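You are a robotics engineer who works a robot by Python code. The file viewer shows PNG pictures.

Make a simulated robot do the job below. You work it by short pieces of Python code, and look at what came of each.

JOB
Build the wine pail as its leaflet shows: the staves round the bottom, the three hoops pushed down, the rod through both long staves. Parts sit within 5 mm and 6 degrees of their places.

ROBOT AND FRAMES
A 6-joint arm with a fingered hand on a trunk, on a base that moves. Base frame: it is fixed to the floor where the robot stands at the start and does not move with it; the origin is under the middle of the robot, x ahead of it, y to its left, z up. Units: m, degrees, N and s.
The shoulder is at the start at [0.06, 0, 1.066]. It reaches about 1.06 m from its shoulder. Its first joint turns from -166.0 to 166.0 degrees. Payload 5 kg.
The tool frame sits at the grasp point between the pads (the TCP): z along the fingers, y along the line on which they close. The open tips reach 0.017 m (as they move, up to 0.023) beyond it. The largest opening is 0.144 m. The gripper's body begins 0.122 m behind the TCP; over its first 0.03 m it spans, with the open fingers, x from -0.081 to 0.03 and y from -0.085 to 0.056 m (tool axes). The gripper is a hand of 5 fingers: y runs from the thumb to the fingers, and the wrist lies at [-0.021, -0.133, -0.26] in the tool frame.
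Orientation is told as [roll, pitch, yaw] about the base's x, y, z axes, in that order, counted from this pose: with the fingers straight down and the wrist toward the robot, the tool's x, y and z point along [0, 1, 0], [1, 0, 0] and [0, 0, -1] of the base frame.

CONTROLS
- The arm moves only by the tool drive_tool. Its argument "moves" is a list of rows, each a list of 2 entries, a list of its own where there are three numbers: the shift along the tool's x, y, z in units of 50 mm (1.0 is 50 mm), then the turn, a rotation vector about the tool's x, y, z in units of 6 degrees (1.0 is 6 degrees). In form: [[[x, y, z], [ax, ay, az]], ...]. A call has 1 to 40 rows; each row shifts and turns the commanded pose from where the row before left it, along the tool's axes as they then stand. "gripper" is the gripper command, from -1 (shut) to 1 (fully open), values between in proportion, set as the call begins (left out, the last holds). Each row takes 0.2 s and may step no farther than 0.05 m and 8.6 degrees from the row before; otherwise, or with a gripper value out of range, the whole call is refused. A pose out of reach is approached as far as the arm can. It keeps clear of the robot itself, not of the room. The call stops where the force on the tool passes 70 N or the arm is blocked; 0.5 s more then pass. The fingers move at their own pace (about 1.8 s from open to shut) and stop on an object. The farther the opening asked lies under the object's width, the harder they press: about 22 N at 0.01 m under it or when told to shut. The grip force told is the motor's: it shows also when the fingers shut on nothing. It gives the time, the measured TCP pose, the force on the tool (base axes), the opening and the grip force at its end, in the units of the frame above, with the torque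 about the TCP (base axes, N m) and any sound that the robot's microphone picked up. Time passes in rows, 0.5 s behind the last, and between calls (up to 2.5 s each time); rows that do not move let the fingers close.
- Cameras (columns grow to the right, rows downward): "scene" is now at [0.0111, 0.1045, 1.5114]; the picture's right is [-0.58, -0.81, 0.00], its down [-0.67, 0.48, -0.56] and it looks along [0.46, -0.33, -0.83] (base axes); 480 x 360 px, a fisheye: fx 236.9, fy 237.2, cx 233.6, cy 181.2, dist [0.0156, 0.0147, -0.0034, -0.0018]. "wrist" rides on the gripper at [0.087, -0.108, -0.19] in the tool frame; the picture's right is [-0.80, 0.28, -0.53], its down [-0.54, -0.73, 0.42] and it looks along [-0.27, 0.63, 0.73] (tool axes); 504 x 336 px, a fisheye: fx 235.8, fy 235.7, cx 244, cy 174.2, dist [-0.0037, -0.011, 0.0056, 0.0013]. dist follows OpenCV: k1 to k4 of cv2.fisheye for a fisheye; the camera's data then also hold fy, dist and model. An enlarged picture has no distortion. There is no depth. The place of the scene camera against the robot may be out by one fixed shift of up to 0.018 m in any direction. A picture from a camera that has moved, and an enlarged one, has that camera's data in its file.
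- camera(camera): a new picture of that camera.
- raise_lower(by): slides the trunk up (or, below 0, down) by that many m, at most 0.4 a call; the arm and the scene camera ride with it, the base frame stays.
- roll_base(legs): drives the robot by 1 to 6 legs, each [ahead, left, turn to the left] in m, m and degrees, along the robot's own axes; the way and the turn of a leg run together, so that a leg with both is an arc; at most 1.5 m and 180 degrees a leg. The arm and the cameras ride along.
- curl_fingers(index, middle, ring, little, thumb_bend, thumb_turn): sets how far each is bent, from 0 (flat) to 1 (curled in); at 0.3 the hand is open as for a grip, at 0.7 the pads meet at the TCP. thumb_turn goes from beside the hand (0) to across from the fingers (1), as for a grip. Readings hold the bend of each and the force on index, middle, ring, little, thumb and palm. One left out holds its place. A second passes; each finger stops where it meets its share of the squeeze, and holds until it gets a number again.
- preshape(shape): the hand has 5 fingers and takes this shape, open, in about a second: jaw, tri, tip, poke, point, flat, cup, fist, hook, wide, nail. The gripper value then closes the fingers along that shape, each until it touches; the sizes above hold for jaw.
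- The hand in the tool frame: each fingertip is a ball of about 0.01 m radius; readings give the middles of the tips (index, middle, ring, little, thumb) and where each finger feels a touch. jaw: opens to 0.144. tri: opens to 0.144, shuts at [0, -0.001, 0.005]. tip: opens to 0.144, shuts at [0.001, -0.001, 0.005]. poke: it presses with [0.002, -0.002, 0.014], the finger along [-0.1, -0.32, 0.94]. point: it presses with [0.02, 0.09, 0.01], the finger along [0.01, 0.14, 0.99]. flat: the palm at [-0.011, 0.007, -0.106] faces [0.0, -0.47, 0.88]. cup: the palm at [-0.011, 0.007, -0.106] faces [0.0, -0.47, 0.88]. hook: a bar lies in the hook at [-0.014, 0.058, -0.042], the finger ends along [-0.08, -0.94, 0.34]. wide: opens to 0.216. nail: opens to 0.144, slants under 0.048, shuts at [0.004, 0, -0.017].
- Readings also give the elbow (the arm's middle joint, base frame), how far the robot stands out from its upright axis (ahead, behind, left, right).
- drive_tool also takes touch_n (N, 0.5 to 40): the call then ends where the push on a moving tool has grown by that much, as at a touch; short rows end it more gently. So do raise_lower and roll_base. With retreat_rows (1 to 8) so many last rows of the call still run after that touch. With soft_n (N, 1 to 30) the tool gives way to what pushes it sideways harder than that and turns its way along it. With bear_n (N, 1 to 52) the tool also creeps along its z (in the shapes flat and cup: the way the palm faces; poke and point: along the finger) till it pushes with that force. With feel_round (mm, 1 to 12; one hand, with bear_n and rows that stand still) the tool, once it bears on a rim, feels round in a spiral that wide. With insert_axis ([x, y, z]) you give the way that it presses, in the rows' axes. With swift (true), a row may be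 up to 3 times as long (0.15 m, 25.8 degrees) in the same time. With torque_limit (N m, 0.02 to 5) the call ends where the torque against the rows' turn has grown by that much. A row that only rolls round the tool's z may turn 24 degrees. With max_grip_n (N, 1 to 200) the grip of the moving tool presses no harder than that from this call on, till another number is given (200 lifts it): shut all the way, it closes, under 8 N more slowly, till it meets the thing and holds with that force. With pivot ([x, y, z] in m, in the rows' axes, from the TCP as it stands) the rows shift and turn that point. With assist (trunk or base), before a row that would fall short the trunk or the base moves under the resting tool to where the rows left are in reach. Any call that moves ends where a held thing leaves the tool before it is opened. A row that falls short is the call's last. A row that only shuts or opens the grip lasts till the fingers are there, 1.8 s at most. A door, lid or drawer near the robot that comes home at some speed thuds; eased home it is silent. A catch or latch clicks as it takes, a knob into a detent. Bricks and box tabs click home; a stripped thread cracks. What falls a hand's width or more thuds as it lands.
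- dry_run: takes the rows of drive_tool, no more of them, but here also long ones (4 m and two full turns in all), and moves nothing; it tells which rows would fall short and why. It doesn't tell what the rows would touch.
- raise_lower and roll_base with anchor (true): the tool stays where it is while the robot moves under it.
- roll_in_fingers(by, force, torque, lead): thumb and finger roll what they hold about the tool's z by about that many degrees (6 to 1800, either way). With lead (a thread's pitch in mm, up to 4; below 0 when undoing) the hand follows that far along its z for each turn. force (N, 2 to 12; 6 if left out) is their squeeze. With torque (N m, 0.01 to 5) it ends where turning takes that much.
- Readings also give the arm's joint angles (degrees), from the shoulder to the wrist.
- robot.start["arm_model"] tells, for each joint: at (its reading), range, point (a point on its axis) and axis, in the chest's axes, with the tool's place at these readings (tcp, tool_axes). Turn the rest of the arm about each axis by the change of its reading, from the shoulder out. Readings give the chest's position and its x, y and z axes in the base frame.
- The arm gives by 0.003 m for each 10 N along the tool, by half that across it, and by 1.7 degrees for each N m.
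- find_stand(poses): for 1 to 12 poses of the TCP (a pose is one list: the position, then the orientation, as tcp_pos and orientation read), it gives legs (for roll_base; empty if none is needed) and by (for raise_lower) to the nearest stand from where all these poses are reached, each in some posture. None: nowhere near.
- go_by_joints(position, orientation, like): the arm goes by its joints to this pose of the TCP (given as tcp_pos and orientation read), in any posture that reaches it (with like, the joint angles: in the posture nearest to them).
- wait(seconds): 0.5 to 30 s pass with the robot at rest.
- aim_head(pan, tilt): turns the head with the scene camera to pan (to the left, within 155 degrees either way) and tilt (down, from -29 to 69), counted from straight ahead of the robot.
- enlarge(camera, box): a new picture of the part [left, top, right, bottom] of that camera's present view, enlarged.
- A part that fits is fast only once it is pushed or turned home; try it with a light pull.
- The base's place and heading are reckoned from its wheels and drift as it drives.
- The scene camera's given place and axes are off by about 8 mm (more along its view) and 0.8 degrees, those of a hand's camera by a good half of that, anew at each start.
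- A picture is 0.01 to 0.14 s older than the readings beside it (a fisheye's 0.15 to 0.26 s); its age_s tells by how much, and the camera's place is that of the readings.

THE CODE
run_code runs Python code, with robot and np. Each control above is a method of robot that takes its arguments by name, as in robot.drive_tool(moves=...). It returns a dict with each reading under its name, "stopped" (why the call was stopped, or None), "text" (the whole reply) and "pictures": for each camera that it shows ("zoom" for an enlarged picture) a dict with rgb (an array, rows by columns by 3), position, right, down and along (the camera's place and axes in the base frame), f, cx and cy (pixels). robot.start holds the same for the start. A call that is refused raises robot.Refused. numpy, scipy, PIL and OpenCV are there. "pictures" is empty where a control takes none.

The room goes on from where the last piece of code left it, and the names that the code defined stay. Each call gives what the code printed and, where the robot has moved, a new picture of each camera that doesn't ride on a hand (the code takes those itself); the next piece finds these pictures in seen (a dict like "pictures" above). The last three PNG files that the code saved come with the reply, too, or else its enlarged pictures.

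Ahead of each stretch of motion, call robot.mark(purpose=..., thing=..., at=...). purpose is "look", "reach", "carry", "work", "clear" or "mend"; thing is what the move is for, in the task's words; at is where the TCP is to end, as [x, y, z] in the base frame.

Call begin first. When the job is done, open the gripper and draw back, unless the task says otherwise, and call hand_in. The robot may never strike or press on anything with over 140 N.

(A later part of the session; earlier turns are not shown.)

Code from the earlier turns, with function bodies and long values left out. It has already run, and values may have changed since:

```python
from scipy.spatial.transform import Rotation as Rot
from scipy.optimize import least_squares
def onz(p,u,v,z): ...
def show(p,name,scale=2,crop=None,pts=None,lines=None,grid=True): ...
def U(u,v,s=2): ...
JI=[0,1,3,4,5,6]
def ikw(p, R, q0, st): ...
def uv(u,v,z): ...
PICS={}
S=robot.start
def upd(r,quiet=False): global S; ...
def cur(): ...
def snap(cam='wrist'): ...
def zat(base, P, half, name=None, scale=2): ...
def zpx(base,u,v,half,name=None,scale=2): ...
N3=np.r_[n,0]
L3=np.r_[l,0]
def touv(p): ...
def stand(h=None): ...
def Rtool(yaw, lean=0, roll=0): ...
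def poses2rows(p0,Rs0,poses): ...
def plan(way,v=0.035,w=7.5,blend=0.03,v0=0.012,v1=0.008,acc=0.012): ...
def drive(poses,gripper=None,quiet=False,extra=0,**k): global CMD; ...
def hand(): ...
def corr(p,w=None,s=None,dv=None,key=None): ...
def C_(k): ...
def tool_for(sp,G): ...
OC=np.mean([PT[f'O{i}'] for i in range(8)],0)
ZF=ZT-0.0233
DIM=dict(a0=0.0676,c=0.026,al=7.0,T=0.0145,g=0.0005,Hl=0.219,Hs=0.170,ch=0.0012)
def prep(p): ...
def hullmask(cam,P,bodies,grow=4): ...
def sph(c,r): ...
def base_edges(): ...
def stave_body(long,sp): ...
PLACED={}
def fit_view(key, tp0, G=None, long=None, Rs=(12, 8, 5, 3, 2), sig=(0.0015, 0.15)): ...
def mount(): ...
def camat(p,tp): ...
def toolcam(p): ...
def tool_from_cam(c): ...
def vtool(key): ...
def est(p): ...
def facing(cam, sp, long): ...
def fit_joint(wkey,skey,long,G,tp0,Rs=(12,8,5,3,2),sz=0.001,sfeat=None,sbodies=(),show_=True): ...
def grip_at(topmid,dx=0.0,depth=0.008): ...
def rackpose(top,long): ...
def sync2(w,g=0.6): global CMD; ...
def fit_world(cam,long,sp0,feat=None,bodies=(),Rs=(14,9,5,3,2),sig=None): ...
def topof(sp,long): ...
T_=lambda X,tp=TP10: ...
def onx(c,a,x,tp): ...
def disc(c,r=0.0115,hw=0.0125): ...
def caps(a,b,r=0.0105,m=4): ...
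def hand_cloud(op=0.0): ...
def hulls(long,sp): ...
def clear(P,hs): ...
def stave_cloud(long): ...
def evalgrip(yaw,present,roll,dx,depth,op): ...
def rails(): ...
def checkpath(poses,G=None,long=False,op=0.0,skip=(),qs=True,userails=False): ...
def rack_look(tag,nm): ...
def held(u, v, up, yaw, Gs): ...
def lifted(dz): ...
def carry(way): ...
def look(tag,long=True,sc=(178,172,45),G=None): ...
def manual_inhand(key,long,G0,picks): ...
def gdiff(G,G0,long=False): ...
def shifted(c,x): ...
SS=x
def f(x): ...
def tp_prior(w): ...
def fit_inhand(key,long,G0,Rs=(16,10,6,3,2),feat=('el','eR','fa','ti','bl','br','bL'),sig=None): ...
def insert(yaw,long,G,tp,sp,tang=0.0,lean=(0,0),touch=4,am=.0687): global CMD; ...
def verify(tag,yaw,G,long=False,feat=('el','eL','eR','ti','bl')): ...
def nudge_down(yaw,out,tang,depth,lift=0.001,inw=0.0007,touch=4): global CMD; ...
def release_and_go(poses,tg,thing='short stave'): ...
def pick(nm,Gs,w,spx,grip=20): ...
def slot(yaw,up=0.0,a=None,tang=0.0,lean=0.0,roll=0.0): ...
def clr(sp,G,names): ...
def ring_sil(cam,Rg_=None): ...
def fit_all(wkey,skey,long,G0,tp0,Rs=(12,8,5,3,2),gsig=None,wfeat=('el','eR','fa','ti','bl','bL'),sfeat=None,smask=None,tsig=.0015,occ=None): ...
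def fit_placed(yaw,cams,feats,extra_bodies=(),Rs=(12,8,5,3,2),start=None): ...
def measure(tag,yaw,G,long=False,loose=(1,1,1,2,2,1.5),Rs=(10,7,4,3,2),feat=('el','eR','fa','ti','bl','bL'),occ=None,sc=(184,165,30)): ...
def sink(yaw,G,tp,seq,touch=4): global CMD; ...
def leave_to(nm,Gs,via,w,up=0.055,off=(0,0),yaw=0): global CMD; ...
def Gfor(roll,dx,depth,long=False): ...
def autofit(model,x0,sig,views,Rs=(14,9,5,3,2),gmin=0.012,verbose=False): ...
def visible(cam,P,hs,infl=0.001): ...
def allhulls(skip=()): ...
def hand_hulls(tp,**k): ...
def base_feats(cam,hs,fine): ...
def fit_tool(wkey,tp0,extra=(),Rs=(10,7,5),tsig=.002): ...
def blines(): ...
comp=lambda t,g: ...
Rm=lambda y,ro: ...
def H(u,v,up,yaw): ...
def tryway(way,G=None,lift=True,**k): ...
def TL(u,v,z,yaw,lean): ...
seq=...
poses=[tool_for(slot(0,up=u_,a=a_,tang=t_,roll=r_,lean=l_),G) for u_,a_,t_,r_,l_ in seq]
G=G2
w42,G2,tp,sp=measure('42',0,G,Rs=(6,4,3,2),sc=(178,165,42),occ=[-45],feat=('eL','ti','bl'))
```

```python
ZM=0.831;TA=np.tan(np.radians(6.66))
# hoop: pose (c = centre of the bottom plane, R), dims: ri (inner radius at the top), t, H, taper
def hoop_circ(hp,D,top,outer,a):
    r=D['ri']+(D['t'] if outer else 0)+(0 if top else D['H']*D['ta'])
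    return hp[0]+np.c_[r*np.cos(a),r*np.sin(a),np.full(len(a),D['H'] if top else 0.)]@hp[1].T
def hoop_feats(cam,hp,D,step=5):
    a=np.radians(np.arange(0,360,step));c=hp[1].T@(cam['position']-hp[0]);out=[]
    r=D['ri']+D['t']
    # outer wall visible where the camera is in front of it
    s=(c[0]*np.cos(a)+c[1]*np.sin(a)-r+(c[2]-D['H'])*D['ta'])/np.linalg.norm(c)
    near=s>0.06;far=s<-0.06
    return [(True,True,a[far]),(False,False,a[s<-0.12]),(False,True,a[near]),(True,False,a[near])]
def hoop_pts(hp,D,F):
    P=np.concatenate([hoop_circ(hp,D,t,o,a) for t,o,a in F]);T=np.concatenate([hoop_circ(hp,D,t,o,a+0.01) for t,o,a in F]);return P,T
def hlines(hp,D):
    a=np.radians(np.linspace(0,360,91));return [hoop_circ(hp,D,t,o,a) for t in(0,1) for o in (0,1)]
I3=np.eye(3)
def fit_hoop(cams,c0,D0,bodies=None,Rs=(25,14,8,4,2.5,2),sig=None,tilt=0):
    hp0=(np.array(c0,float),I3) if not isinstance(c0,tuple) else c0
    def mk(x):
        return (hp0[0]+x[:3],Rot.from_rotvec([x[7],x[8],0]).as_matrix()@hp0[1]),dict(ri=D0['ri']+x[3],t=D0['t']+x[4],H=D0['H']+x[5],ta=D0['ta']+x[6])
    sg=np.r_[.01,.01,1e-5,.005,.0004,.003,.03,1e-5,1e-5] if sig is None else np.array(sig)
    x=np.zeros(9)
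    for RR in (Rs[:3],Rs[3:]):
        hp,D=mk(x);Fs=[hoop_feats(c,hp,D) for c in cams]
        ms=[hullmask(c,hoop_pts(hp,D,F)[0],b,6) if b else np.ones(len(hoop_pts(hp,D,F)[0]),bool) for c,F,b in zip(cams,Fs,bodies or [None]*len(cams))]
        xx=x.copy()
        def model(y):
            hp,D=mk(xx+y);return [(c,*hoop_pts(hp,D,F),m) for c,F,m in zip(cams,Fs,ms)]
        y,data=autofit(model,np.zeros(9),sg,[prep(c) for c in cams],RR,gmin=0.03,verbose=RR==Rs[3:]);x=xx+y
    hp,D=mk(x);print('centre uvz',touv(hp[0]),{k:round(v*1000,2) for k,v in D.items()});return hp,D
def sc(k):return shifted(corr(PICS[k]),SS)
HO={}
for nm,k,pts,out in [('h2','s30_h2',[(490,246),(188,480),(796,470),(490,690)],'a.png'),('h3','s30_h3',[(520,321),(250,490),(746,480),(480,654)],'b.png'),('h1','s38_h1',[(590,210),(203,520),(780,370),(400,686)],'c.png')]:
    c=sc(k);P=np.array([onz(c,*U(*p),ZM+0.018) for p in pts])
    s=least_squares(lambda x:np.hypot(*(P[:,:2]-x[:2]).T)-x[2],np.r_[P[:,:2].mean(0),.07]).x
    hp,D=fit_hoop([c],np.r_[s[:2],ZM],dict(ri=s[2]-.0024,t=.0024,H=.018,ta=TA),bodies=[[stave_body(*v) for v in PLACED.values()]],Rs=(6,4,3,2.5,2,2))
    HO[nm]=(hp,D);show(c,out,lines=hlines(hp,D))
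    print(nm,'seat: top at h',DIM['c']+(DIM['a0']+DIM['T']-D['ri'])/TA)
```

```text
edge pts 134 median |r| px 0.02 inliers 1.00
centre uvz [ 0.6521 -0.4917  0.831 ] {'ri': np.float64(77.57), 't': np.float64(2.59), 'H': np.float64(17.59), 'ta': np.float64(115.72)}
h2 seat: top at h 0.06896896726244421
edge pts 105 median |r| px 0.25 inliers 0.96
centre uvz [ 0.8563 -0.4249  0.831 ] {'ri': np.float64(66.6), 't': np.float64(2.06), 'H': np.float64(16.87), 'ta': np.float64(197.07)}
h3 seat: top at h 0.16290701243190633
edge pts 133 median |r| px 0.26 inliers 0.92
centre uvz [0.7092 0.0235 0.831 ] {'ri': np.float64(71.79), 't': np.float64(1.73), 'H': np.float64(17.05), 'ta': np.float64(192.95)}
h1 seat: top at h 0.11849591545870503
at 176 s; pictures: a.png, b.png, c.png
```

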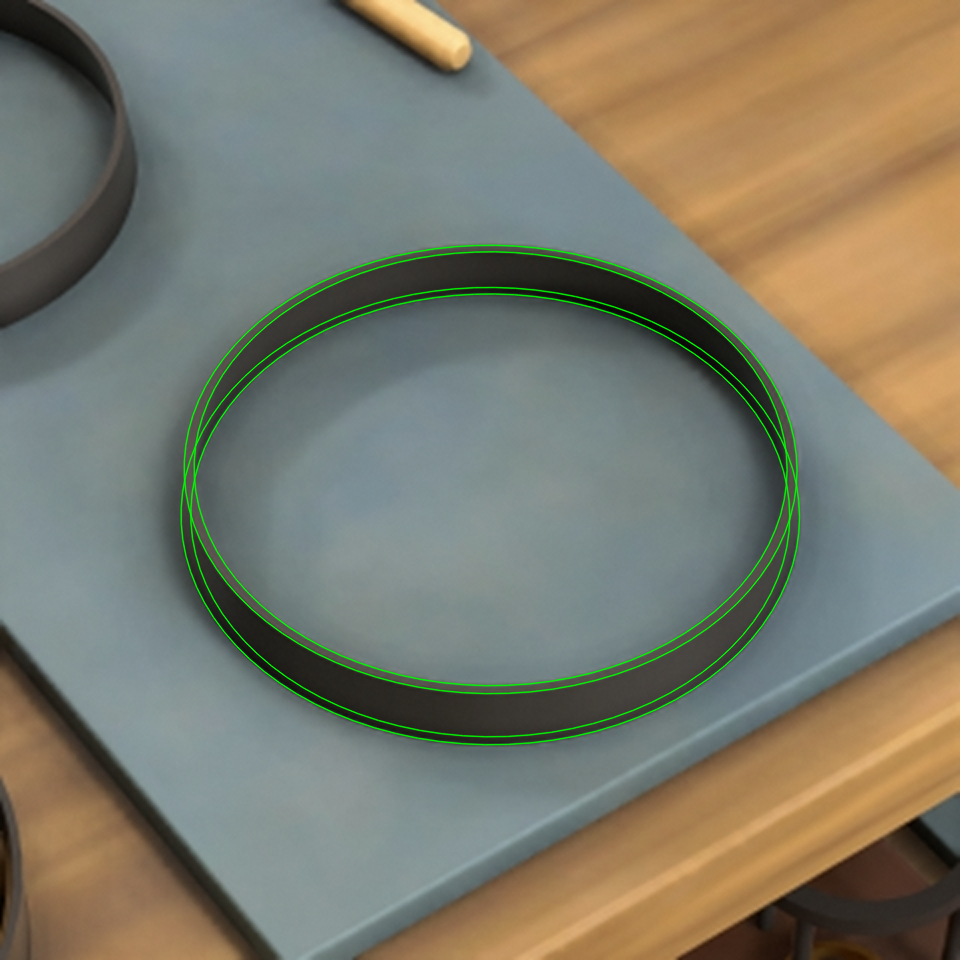

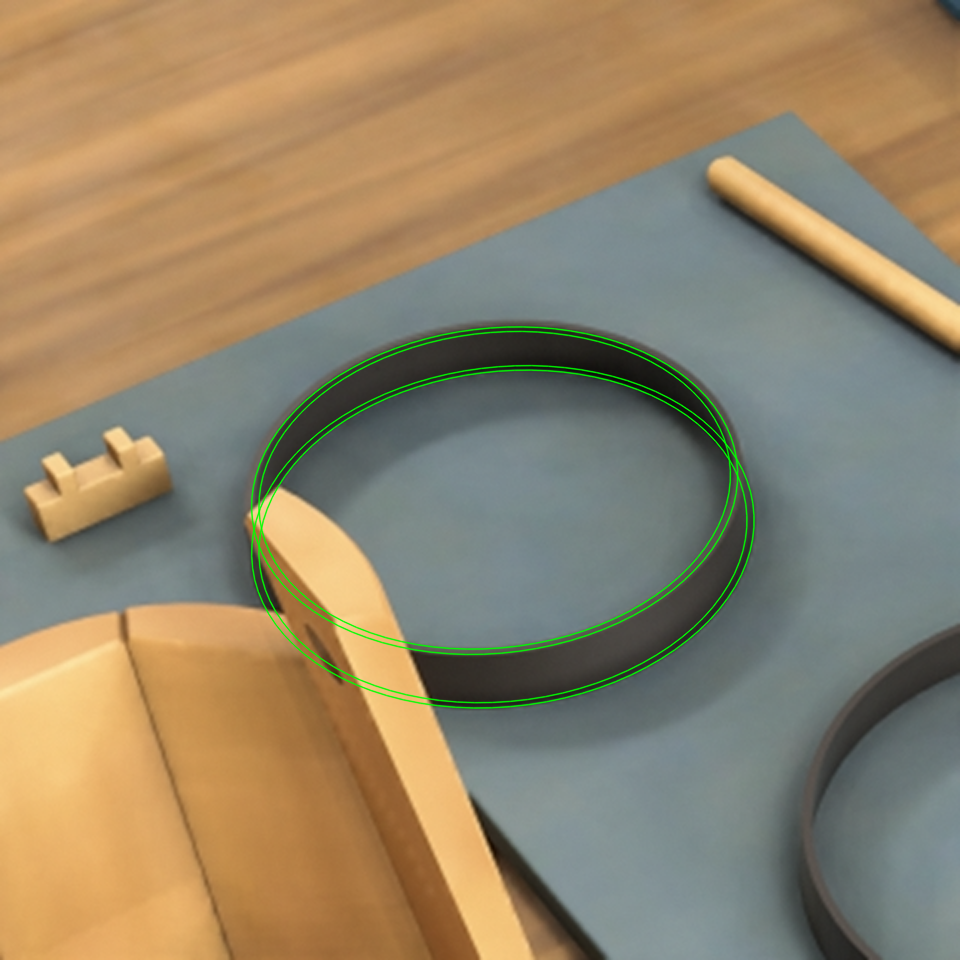

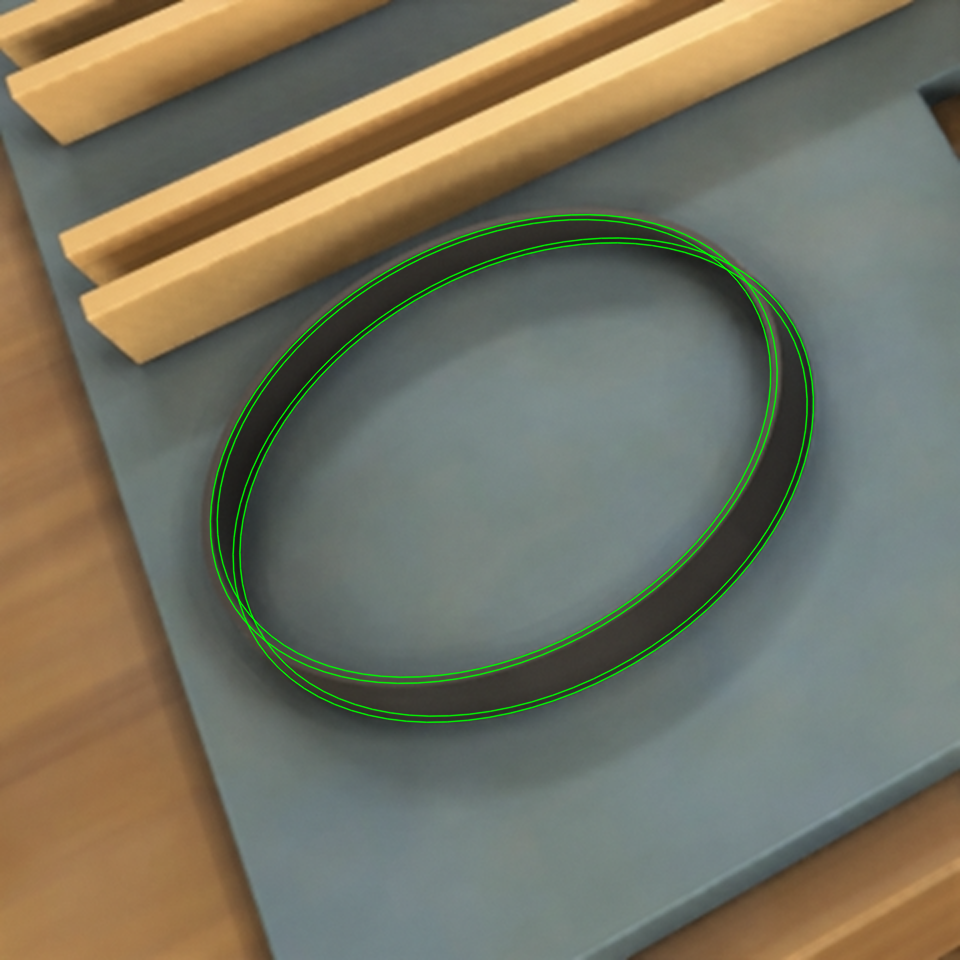

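```python
for nm,k,ri,out in [('h2','s30_h2',.0776,'a.png'),('h3','s30_h3',.0675,'b.png'),('h1','s38_h1',.0725,'c.png')]:
    c=sc(k)
    hp,D=fit_hoop([c],HO[nm][0][0],dict(ri=ri,t=.0025,H=.0178,ta=TA),bodies=[[stave_body(*v) for v in PLACED.values()]],Rs=(2.5,2,2,2,2,2),sig=np.r_[.003,.003,1e-5,.002,1e-5,1e-5,1e-5,1e-5,1e-5])
    HO[nm]=(hp,D)
    if nm!='h2':show(c,out,lines=hlines(hp,D))
    print(nm,'seat: top at h',DIM['c']+(DIM['a0']+DIM['T']-D['ri'])/TA)
show(PICS['w3_leaf3'],'a.png')
```

```text
edge pts 134 median |r| px 0.00 inliers 1.00
centre uvz [ 0.652  -0.4916  0.831 ] {'ri': np.float64(77.58), 't': np.float64(2.5), 'H': np.float64(17.8), 'ta': np.float64(116.77)}
h2 seat: top at h 0.06890980922018923
edge pts 99 median |r| px 0.21 inliers 1.00
centre uvz [ 0.8566 -0.4249  0.831 ] {'ri': np.float64(67.74), 't': np.float64(2.5), 'H': np.float64(17.8), 'ta': np.float64(116.77)}
h3 seat: top at h 0.15317224325624026
edge pts 131 median |r| px 0.00 inliers 0.99
centre uvz [0.7097 0.0237 0.831 ] {'ri': np.float64(72.62), 't': np.float64(2.5), 'H': np.float64(17.8), 'ta': np.float64(116.77)}
h1 seat: top at h 0.11136254895353413
at 176 s; pictures: b.png, c.png, a.png
```

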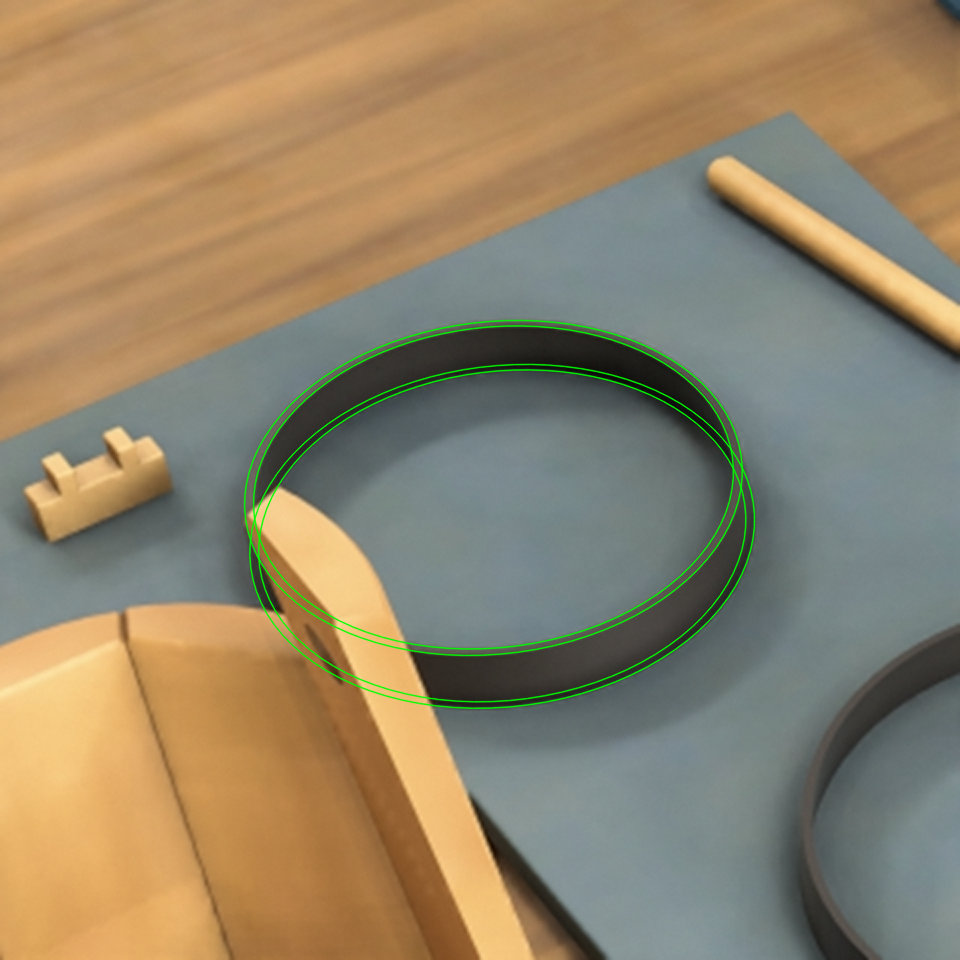

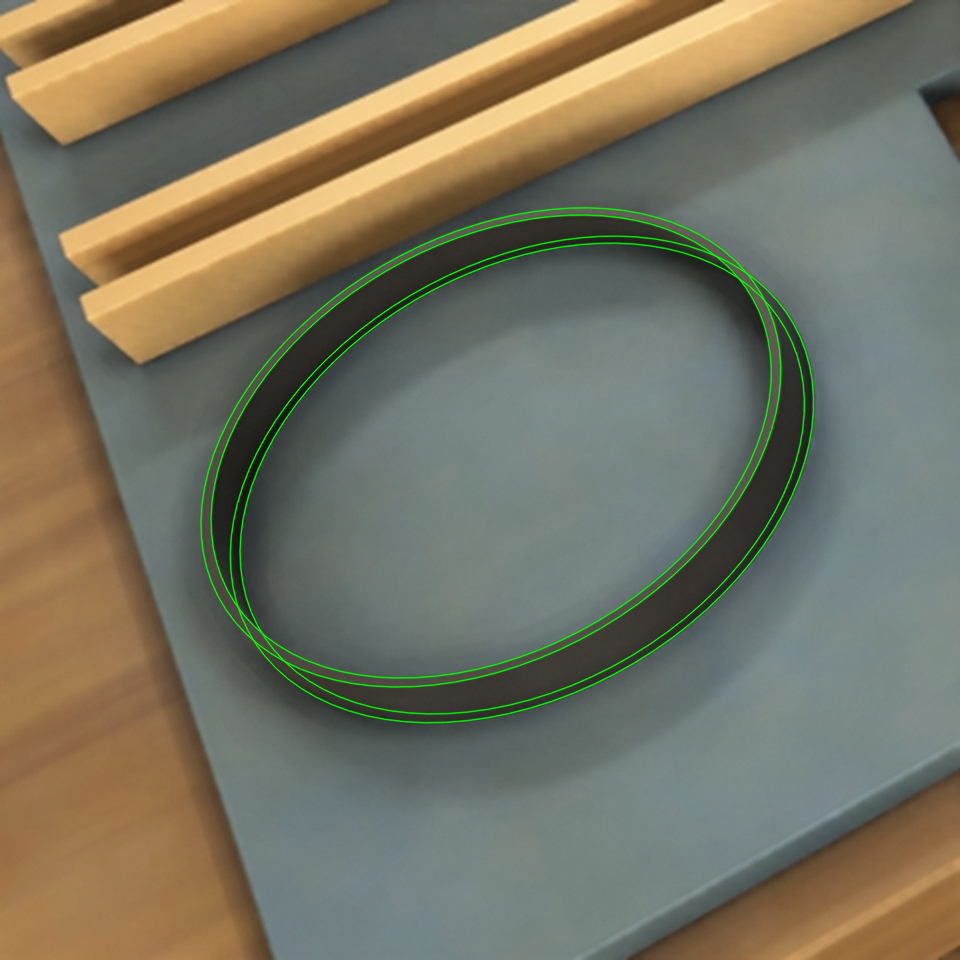

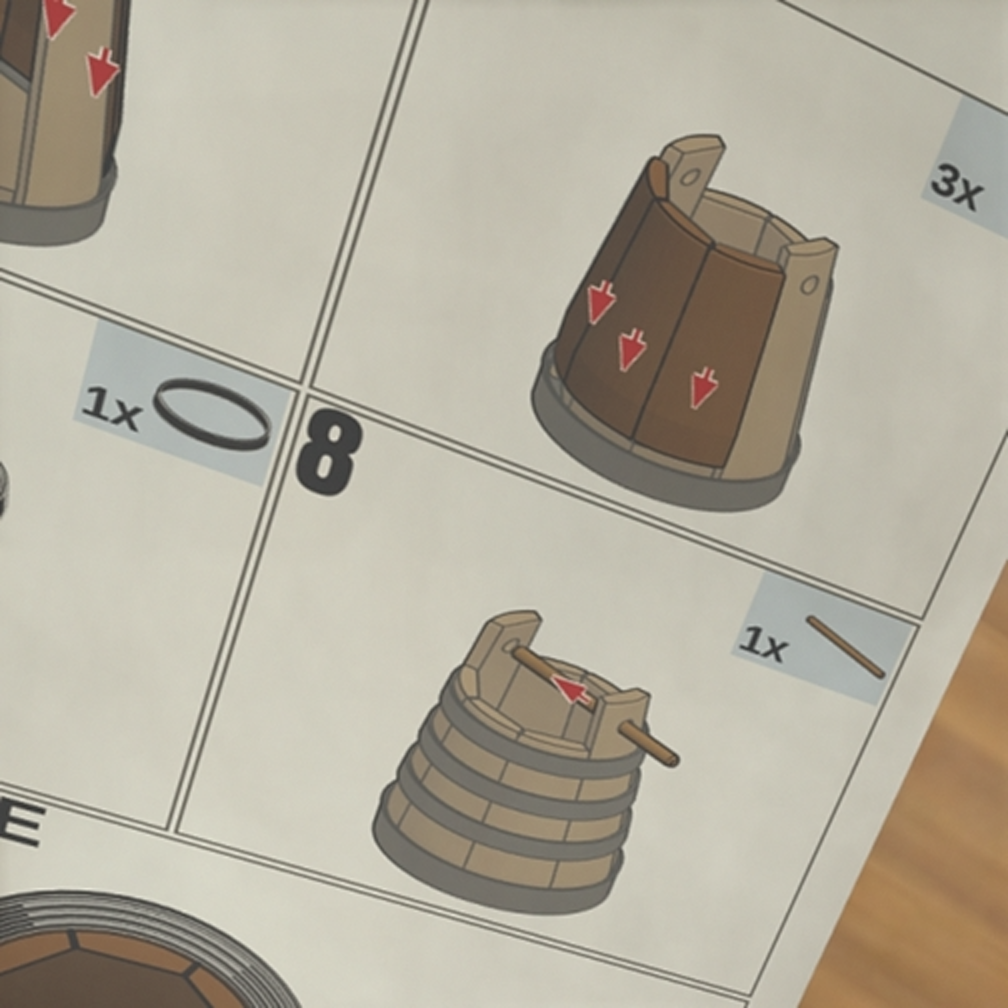

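```python
CMD=[tp[0].copy()*0.5+est(w42)[0]*0.5,est(w42)[1]];p0,R0_=CMD
c2=HO['h2'][0][0];RH=Rtool(0,0,6)
hov=(c2+L3*0.002+[0,0,0.058],RH)
way=[(p0+[0,0,0.012],R0_),(p0+[0,0,0.05],R0_),(p0+N3*0.002-L3*0.005+[0,0,0.09],R0_),(uv(.625,-.37,1.07),Rtool(0,4,9)),(uv(.648,-.47,0.98),Rtool(0,1,6)),hov]
poses=plan([tuple(CMD)]+way,blend=0.02,v0=0.007,acc=0.008,w=6,v1=0.006)
checkpath(poses,op=0.014)
print(robot.dry_run(moves=poses2rows(CMD[0],CMD[1],poses))['text'].split('\n')[0][:200])
for i,t in enumerate(poses[:10]):
    Hc=hand_cloud(0.014);print(i,touv(t[0]),[min((round(float(clear(t[0]+P@t[1].T,hulls(*PLACED[k])))*1000,1),n) for n,P in Hc.items()) for k in (-90,90,45,-45)])
q0=np.array(S['joint angles'])
def iks(p,R,q):
    q,e=ikw(p,R,q,stand());return q,(q[JI].round(),round(e*1000,1))
ctr=lambda h:np.r_[OC[:2],ZF+h]
for yaw in (0,-45,45,-90):
  for sgn in (1,-1):
    q=q0.copy();out=[]
    for h,ro in [(.25,6),(.125,6),(.15,25*sgn),(.15,45*sgn),(.12,62*sgn),(.06,72 if sgn>0 else -62)]:
        q,o=iks(ctr(h),Rtool(yaw,0,ro),q);out.append(o)
    print(yaw,sgn,*out)
```

```text
17 rows; clear mm {('hand', -90): (6.5, 1), ('hand', 90): (0.3, 1), ('hand', 45): (8.3, 1), ('hand', -45): (9.2, 0), ('hand', 0): (6.1, 1)}
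q min [ -1. -26. 122. -26.  26. -95.   0.] max [ 39.   8. 138.  48.  52.  -5.   0.] step [6. 4. 3. 7. 5. 8. 0.] min|j6| 26.0
every row is in reach
0 [ 0.5928 -0.2484  0.989 ] [(7.2, 'idx'), (0.7, 'ring'), (9.2, 'mid'), (9.2, 'idx')]
1 [ 0.5928 -0.2484  1.0029] [(6.9, 'idx'), (6.3, 'ring'), (8.3, 'mid'), (11.9, 'idx')]
2 [ 0.5929 -0.2486  1.0243] [(10.2, 'idx'), (17.9, 'mid'), (17.2, 'mid'), (14.6, 'idx')]
3 [ 0.5938 -0.2509  1.053 ] [(18.6, 'idx'), (15.4, 'mid'), (40.0, 'idx'), (39.7, 'idx')]
4 [ 0.5997 -0.2724  1.072 ] [(37.8, 'idx'), (16.7, 'idx'), (59.1, 'idx'), (58.8, 'idx')]
5 [ 0.6079 -0.3039  1.0714] [(60.4, 'idx'), (11.0, 'idx'), (58.6, 'idx'), (60.7, 'idx')]
6 [ 0.616  -0.3354  1.0707] [(86.2, 'idx'), (18.4, 'idx'), (58.1, 'idx'), (81.8, 'idx')]
7 [ 0.624  -0.3667  1.0675] [(111.4, 'idx'), (41.9, 'idx'), (55.1, 'idx'), (106.8, 'idx')]
8 [ 0.6302 -0.3928  1.0495] [(133.5, 'idx'), (65.3, 'idx'), (53.3, 'idx'), (131.6, 'idx')]
9 [ 0.6357 -0.4166  1.028 ] [(160.9, 'idx'), (86.5, 'idx'), (65.3, 'idx'), (143.5, 'idx')]
0 1 (array([  3., -20., 125., -15.,  44., -15.]), np.float64(0.0)) (array([  3., -12., 137., -13.,  21.,  -4.]), np.float64(0.0)) (array([-12., -12., 135., -64.,  39.,  33.]), np.float64(0.0)) (array([-24.,  -4., 135., -91.,  61.,  43.]), np.float64(0.0)) (array([ -31.,   11.,  134., -107.,   79.,   47.]), np.float64(0.0)) (array([ -34.,   28.,  131., -115.,   89.,   52.]), np.float64(0.0))
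0 -1 (array([  3., -20., 125., -15.,  44., -15.]), np.float64(0.0)) (array([  3., -12., 137., -13.,  21.,  -4.]), np.float64(0.0)) (array([ 26.,  -6., 132.,  46.,  49., -72.]), np.float64(0.0)) (array([ 35.,   6., 129.,  52.,  69., -86.]), np.float64(0.0)) (array([ 39.,  21., 126.,  54.,  84., -98.]), np.float64(0.0)) (array([  39.,   30.,  125.,   57.,   83., -105.]), np.float64(0.0))
-45 1 (array([-11., -12., 118., -58.,  72.,  49.]), np.float64(0.0)) (array([-11.,  -4., 129., -62.,  56.,  70.]), np.float64(0.0)) (array([-18.,   6., 116., -71.,  81.,  54.]), np.float64(0.0)) (array([-22.,  20., 105., -83., 102.,  39.]), np.float64(0.0)) (array([-24.,  34.,  98., -94., 116.,  28.]), np.float64(0.0)) (array([-24.,  47.,  93., -99., 121.,  25.]), np.float64(0.0))
-45 -1 (array([-11., -12., 118., -58.,  72.,  49.]), np.float64(0.0)) (array([-11.,  -4., 129., -62.,  56.,  70.]), np.float64(0.0)) (array([  5., -21., 145., -35.,  17.,  71.]), np.float64(0.0)) (array([ 19., -16., 147., -85., -18., 141.]), np.float64(36.9)) (array([ 33.,   6., 147., -45., -57., 116.]), np.float64(62.9)) (array([ 33.,  23., 147., -29., -72., 103.]), np.float64(56.2))
45 1 (array([ 18., -11., 117.,  19.,  66., -99.]), np.float64(0.0)) (array([  18.,   -4.,  129.,   35.,   50., -111.]), np.float64(0.0)) (array([  11.,  -17.,  139.,   41.,   29., -110.]), np.float64(0.0)) (array([   0.,  -21.,  147.,   61.,    2., -122.]), np.float64(21.4)) (array([ -13.,   -8.,  147.,   57.,  -30., -100.]), np.float64(69.6)) (array([-24.,  25., 147.,  64., -83., -63.]), np.float64(75.9))
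45 -1 (array([ 18., -11., 117.,  19.,  66., -99.]), np.float64(0.0)) (array([  18.,   -4.,  129.,   35.,   50., -111.]), np.float64(0.0)) (array([  25.,   15.,  107.,   20.,   87., -107.]), np.float64(0.0)) (array([  27.,   29.,   96.,   14.,  107., -108.]), np.float64(0.0)) (array([  28.,   43.,   88.,   10.,  121., -110.]), np.float64(0.0)) (array([  28.,   49.,   87.,   12.,  116., -111.]), np.float64(0.0))
-90 1 (array([-13.,   5., 101., -70., 109.,  71.]), np.float64(0.0)) (array([-13.,  11., 111., -63.,  91.,  89.]), np.float64(0.0)) (array([-11.,  23.,  94., -70., 116.,  61.]), np.float64(0.0)) (array([-10.,  37.,  78., -89., 143.,  29.]), np.float64(0.0)) (array([  -9.,   49.,   70., -108.,  164.,    2.]), np.float64(13.7)) (array([  -9.,   59.,   67., -109.,  164.,   -2.]), np.float64(28.9))
-90 -1 (array([-13.,   5., 101., -70., 109.,  71.]), np.float64(0.0)) (array([-13.,  11., 111., -63.,  91.,  89.]), np.float64(0.0)) (array([-18.,  -8., 134., -72.,  67., 130.]), np.float64(0.0)) (array([-23., -11., 147., -92.,  62., 166.]), np.float64(5.0)) (array([-26., -10., 147., -96.,  67., 172.]), np.float64(82.0)) (array([-24.,  -6., 147., -94.,  62., 172.]), np.float64(114.5))
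at 176 s; pictures: scene
```

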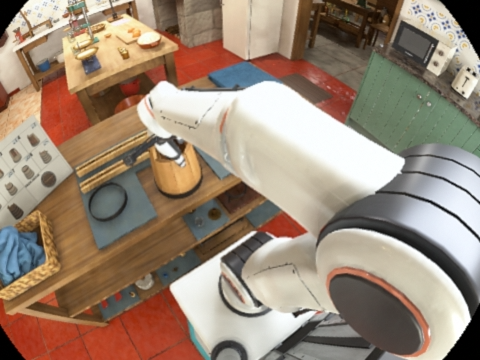

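```python
c1=HO['h1'][0][0];c3=HO['h3'][0][0]
for hch in (1.059,1.0,0.96):
    st=stand(hch);print('chest',hch)
    for nm,seq in dict(h2=[(c2+[0,0,.06],Rtool(0,0,6)),(c2+[0,0,.012],Rtool(0,0,6)),(c2+[0,0,.24],Rtool(0,0,6)),(ctr(.245),Rtool(0,0,6)),(ctr(.115),Rtool(0,0,6)),(ctr(.13),Rtool(0,0,40)),(ctr(.06),Rtool(0,0,69))],
                   h1=[(c1+[0,0,.012],Rtool(-70,0,6)),(c1+[0,0,.24],Rtool(-60,0,6))],h3=[(c3+[0,0,.012],Rtool(0,0,6))],rod=[(uv(.80,-.58,.84),Rtool(-75)),(uv(.652,-.42,1.016),Rtool(0)),(uv(.652,-.33,1.016),Rtool(0))]).items():
        q=np.array([0,0,0,120,-10,40,0.]);out=[]
        for p,R in seq:
            q,e=ikw(p,R,q,st);out.append(str(q[JI].round().astype(int))+('' if e<1e-4 else '!%.0f'%(e*1000)))
        print(' ',nm,*out)
```

```text
chest 1.059
  h2 [ 39   8 125  48  27 -95] [  39   14  126   64   23 -111] [ 39  -4 111  14  51 -70] [  3 -20 125 -15  43 -15] [  3 -11 138 -14  19  -3] [-21  -4 136 -88  54  47] [ -33   25  132 -114   86   54]
  h1 [-38  38  89 -61  90  95] [-39  22  79 -72 111  64]
  h3 [ 20  32  97  26  18 -54]
  rod [ 23  37  90 -61  45  75] [ 34  -6 121  22  44 -68] [ 22 -13 128  15  38 -49]
chest 1.0
  h2 [ 39   3 122  33  34 -82] [ 39   7 124  44  28 -92] [ 39  -5 104   8  59 -68] [  3 -21 118 -18  53 -18] [  3 -16 133 -13  30  -9] [-21 -10 132 -81  58  33] [ -33   16  132 -111   86   45]
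  h1 [-38  33  87 -63  96  89] [-39  22  72 -77 121  54]
  h3 [ 20  28  96  15  25 -47]
  rod [ 23  33  88 -57  50  67] [ 34  -8 115  15  53 -64] [ 22 -16 122   8  48 -46]
chest 0.96
  h2 [ 39   0 119  25  39 -77] [ 39   4 122  34  33 -84] [ 39  -5  99   5  66 -67] [  3 -21 112 -19  60 -21] [  3 -19 129 -14  38 -12] [-21 -13 129 -78  62  25] [ -33   10  132 -110   87   38]
  h1 [-38  30  85 -65 101  84] [-39  22  65 -82 128  46]
  h3 [ 20  25  94  10  30 -44]
  rod [ 23  30  86 -55  54  61] [ 34  -9 110  11  59 -62] [ 22 -17 117   4  54 -45]
at 176 s; pictures: none, as the robot has not moved
```

```python
hov=(c2+L3*0.002+[0,0,0.05+0.08],RH)
way=[(p0+L3*.001+[0,0,0.012],R0_),(p0+L3*.001+[0,0,0.05],R0_),(p0+N3*0.002-L3*0.005+[0,0,0.093],R0_),(uv(.625,-.37,1.075),Rtool(0,4,9)),(uv(.648,-.47,1.02),Rtool(0,1,6)),hov]
poses=plan([tuple(CMD)]+way,blend=0.02,v0=0.007,acc=0.008,w=6,v1=0.008)
release_and_go(poses,(c2+[0,0,.012],RH),thing='large hoop')
r=upd(robot.preshape(shape='wide'));hand()
r=upd(robot.raise_lower(by=-0.08));CMD=[CMD[0]+[0,0,-0.08],CMD[1]];print(touv(cur()[0]),touv(CMD[0]))
w=snap();PICS['w43']=w;show(w,'a.png');s_=snap('scene');PICS['s43']=s_
PICS['s43_p']=zat(s_,ctr(.11),50,'b.png');PICS['s43_hand']=zat(s_,cur()[0]+[0,0,.04],55,'c.png')
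```

```text
[-0.1, 1.0, -0.6] [0.0, 0.0, 0.1, 0.0, 0.0, 0.1] 0.038
{'stopped': None, 'clock': 181.7, 'tcp_pos': [0.5422, -0.605, 0.9612], 'orientation': [-6.1, -0.1, -11.3], 'contact_force': [-0.4, -0.2, 0.7], 'wrist_torque': [-0.02, 0.0, -0.02], 'gripper_width': 0.0381, 'finger_force': 0.1, 'joint angles': [39.3, 0.9, 0.0, 122.1, 31.0, 34.5, -80.6], 'chest position': [0.0946, -0.2428, 1.0587]}
   joints allow a turn about the tool's z of : [10.0, -90.0]
rows 16 uvz [ 0.6494 -0.4882  0.9612] err mm [-2.2768  1.905   0.2   ] deg [-0.1176 -0.0786 -0.1001]
{'stopped': None, 'clock': 182.6, 'tcp_pos': [0.5424, -0.6051, 0.9613], 'orientation': [-6.1, -0.2, -11.2], 'contact_force': [0.3, 1.1, 0.2], 'wrist_torque': [-0.04, -0.02, 0.0], 'gripper_width': 0.2143, 'finger_force': 0.1, 'joint angles': [39.4, 0.9, 0.0, 122.1, 31.1, 34.6, -80.9], 'chest position': [0.0947, -0.2428, 1.0587]}
{'shape': 'wide', 'bend': [0.17, 0.17, 0.15, 0.1, 0.0, 1.0], 'finger forces': [0.1, 0.0, 0.1, 0.0, 0.1, 0.0], 'fingertips': [[0.0091, 0.1138, -0.0214], [-0.0158, 0.1149, -0.0221], [-0.0401, 0.1141, -0.0263], [-0.0679, 0.1014, -0.0431], [-0.0025, -0.1185, -0.0223]], 'gripper_width': 0.2143, 'finger_force': 0.1}
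{'stopped': None, 'clock': 184.1, 'tcp_pos': [0.5425, -0.6051, 0.8822], 'orientation': [-6.0, -0.2, -11.3], 'contact_force': [-0.1, 0.4, 0.2], 'wrist_torque': [0.01, 0.01, -0.01], 'gripper_width': 0.216, 'finger_force': 0.1, 'joint angles': [39.3, 0.8, 0.0, 122.1, 30.9, 34.6, -80.5], 'chest position': [0.0942, -0.2428, 0.9787]}
[ 0.6497 -0.4882  0.8822] [ 0.652  -0.4896  0.881 ]
at 184 s; pictures: scene, a.png, b.png, c.png
```

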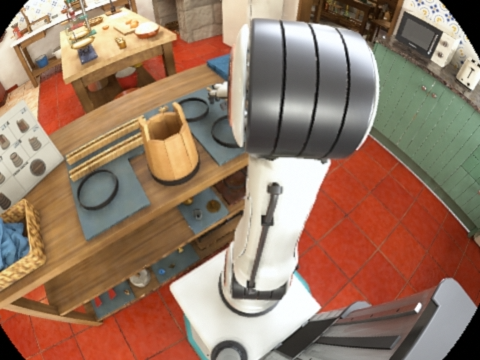

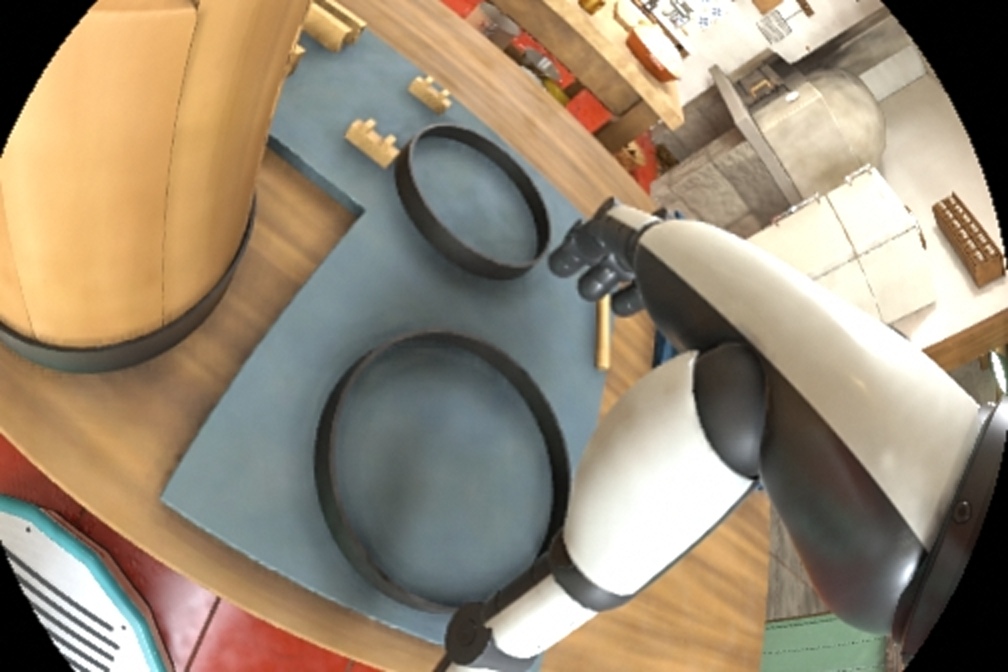

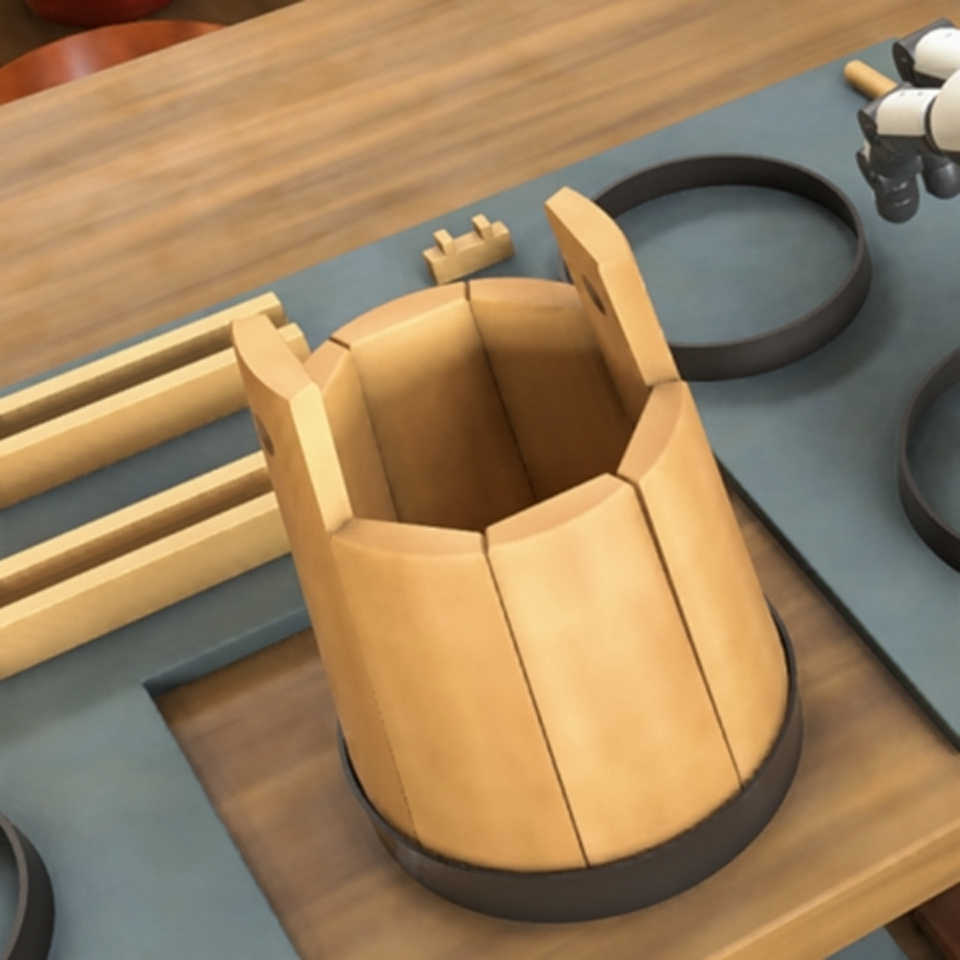

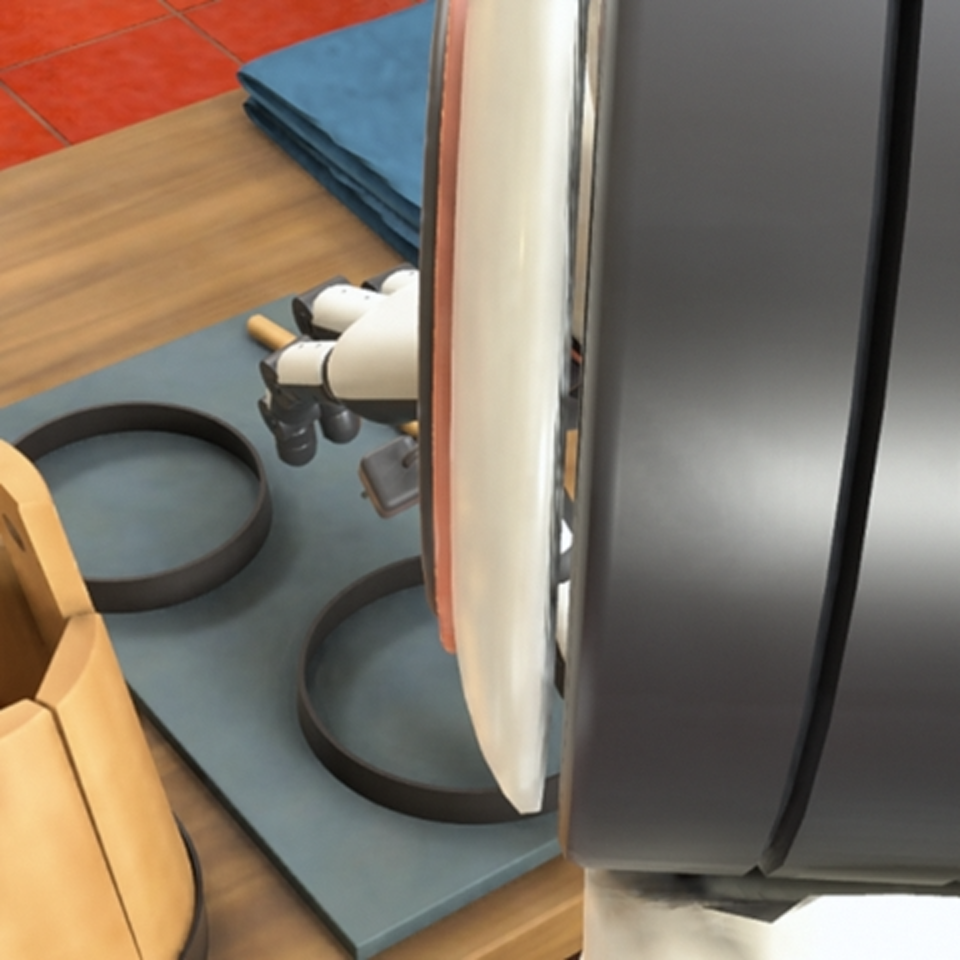

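```python
PICS['w43_h']=zpx(w,222,236,76)
e=est(w);c=camat(PICS['w43_h'],e)
D2=HO['h2'][1]
def wide_bodies(t,ty=-0.1185,tz=-.022):
    P=np.concatenate([sph((0,ty,tz),.016),sph((0,ty*.85,-.055),.018),sph((0,-.05,-.085),.03),sph((-.005,-.04,-.13),.035)]);return [t[0]+P@t[1].T]
hp,D=fit_hoop([c],HO['h2'][0][0],D2,bodies=[wide_bodies(e)],Rs=(10,6,4,3,2,2),sig=np.r_[.004,.004,.003,1e-5,1e-5,1e-5,1e-5,1e-5,1e-5])
show(c,'a.png',lines=hlines(hp,D));print('tool',touv(e[0]),'hoop in tool',e[1].T@(hp[0]-e[0]))
PICS['w43_rod']=zpx(w,300,160,36,'b.png');PICS['w43_h3']=zpx(w,236,100,48)
c=camat(PICS['w43_h3'],e);hp3,_=fit_hoop([c],HO['h3'][0][0],HO['h3'][1],Rs=(10,6,4,3,2,2),sig=np.r_[.004,.004,.001,.001,1e-5,1e-5,1e-5,1e-5,1e-5]);show(c,'c.png',lines=hlines(hp3,_))
```

```text
edge pts 91 median |r| px 0.25 inliers 1.00
centre uvz [ 0.6508 -0.4928  0.8315] {'ri': np.float64(77.58), 't': np.float64(2.5), 'H': np.float64(17.8), 'ta': np.float64(116.77)}
tool [ 0.65   -0.488   0.8819] hoop in tool [0.0006 0.0007 0.0506]
edge pts 133 median |r| px 0.25 inliers 0.99
centre uvz [ 0.8541 -0.426   0.832 ] {'ri': np.float64(67.4), 't': np.float64(2.5), 'H': np.float64(17.8), 'ta': np.float64(116.77)}
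at 184 s; pictures: a.png, b.png, c.png
```

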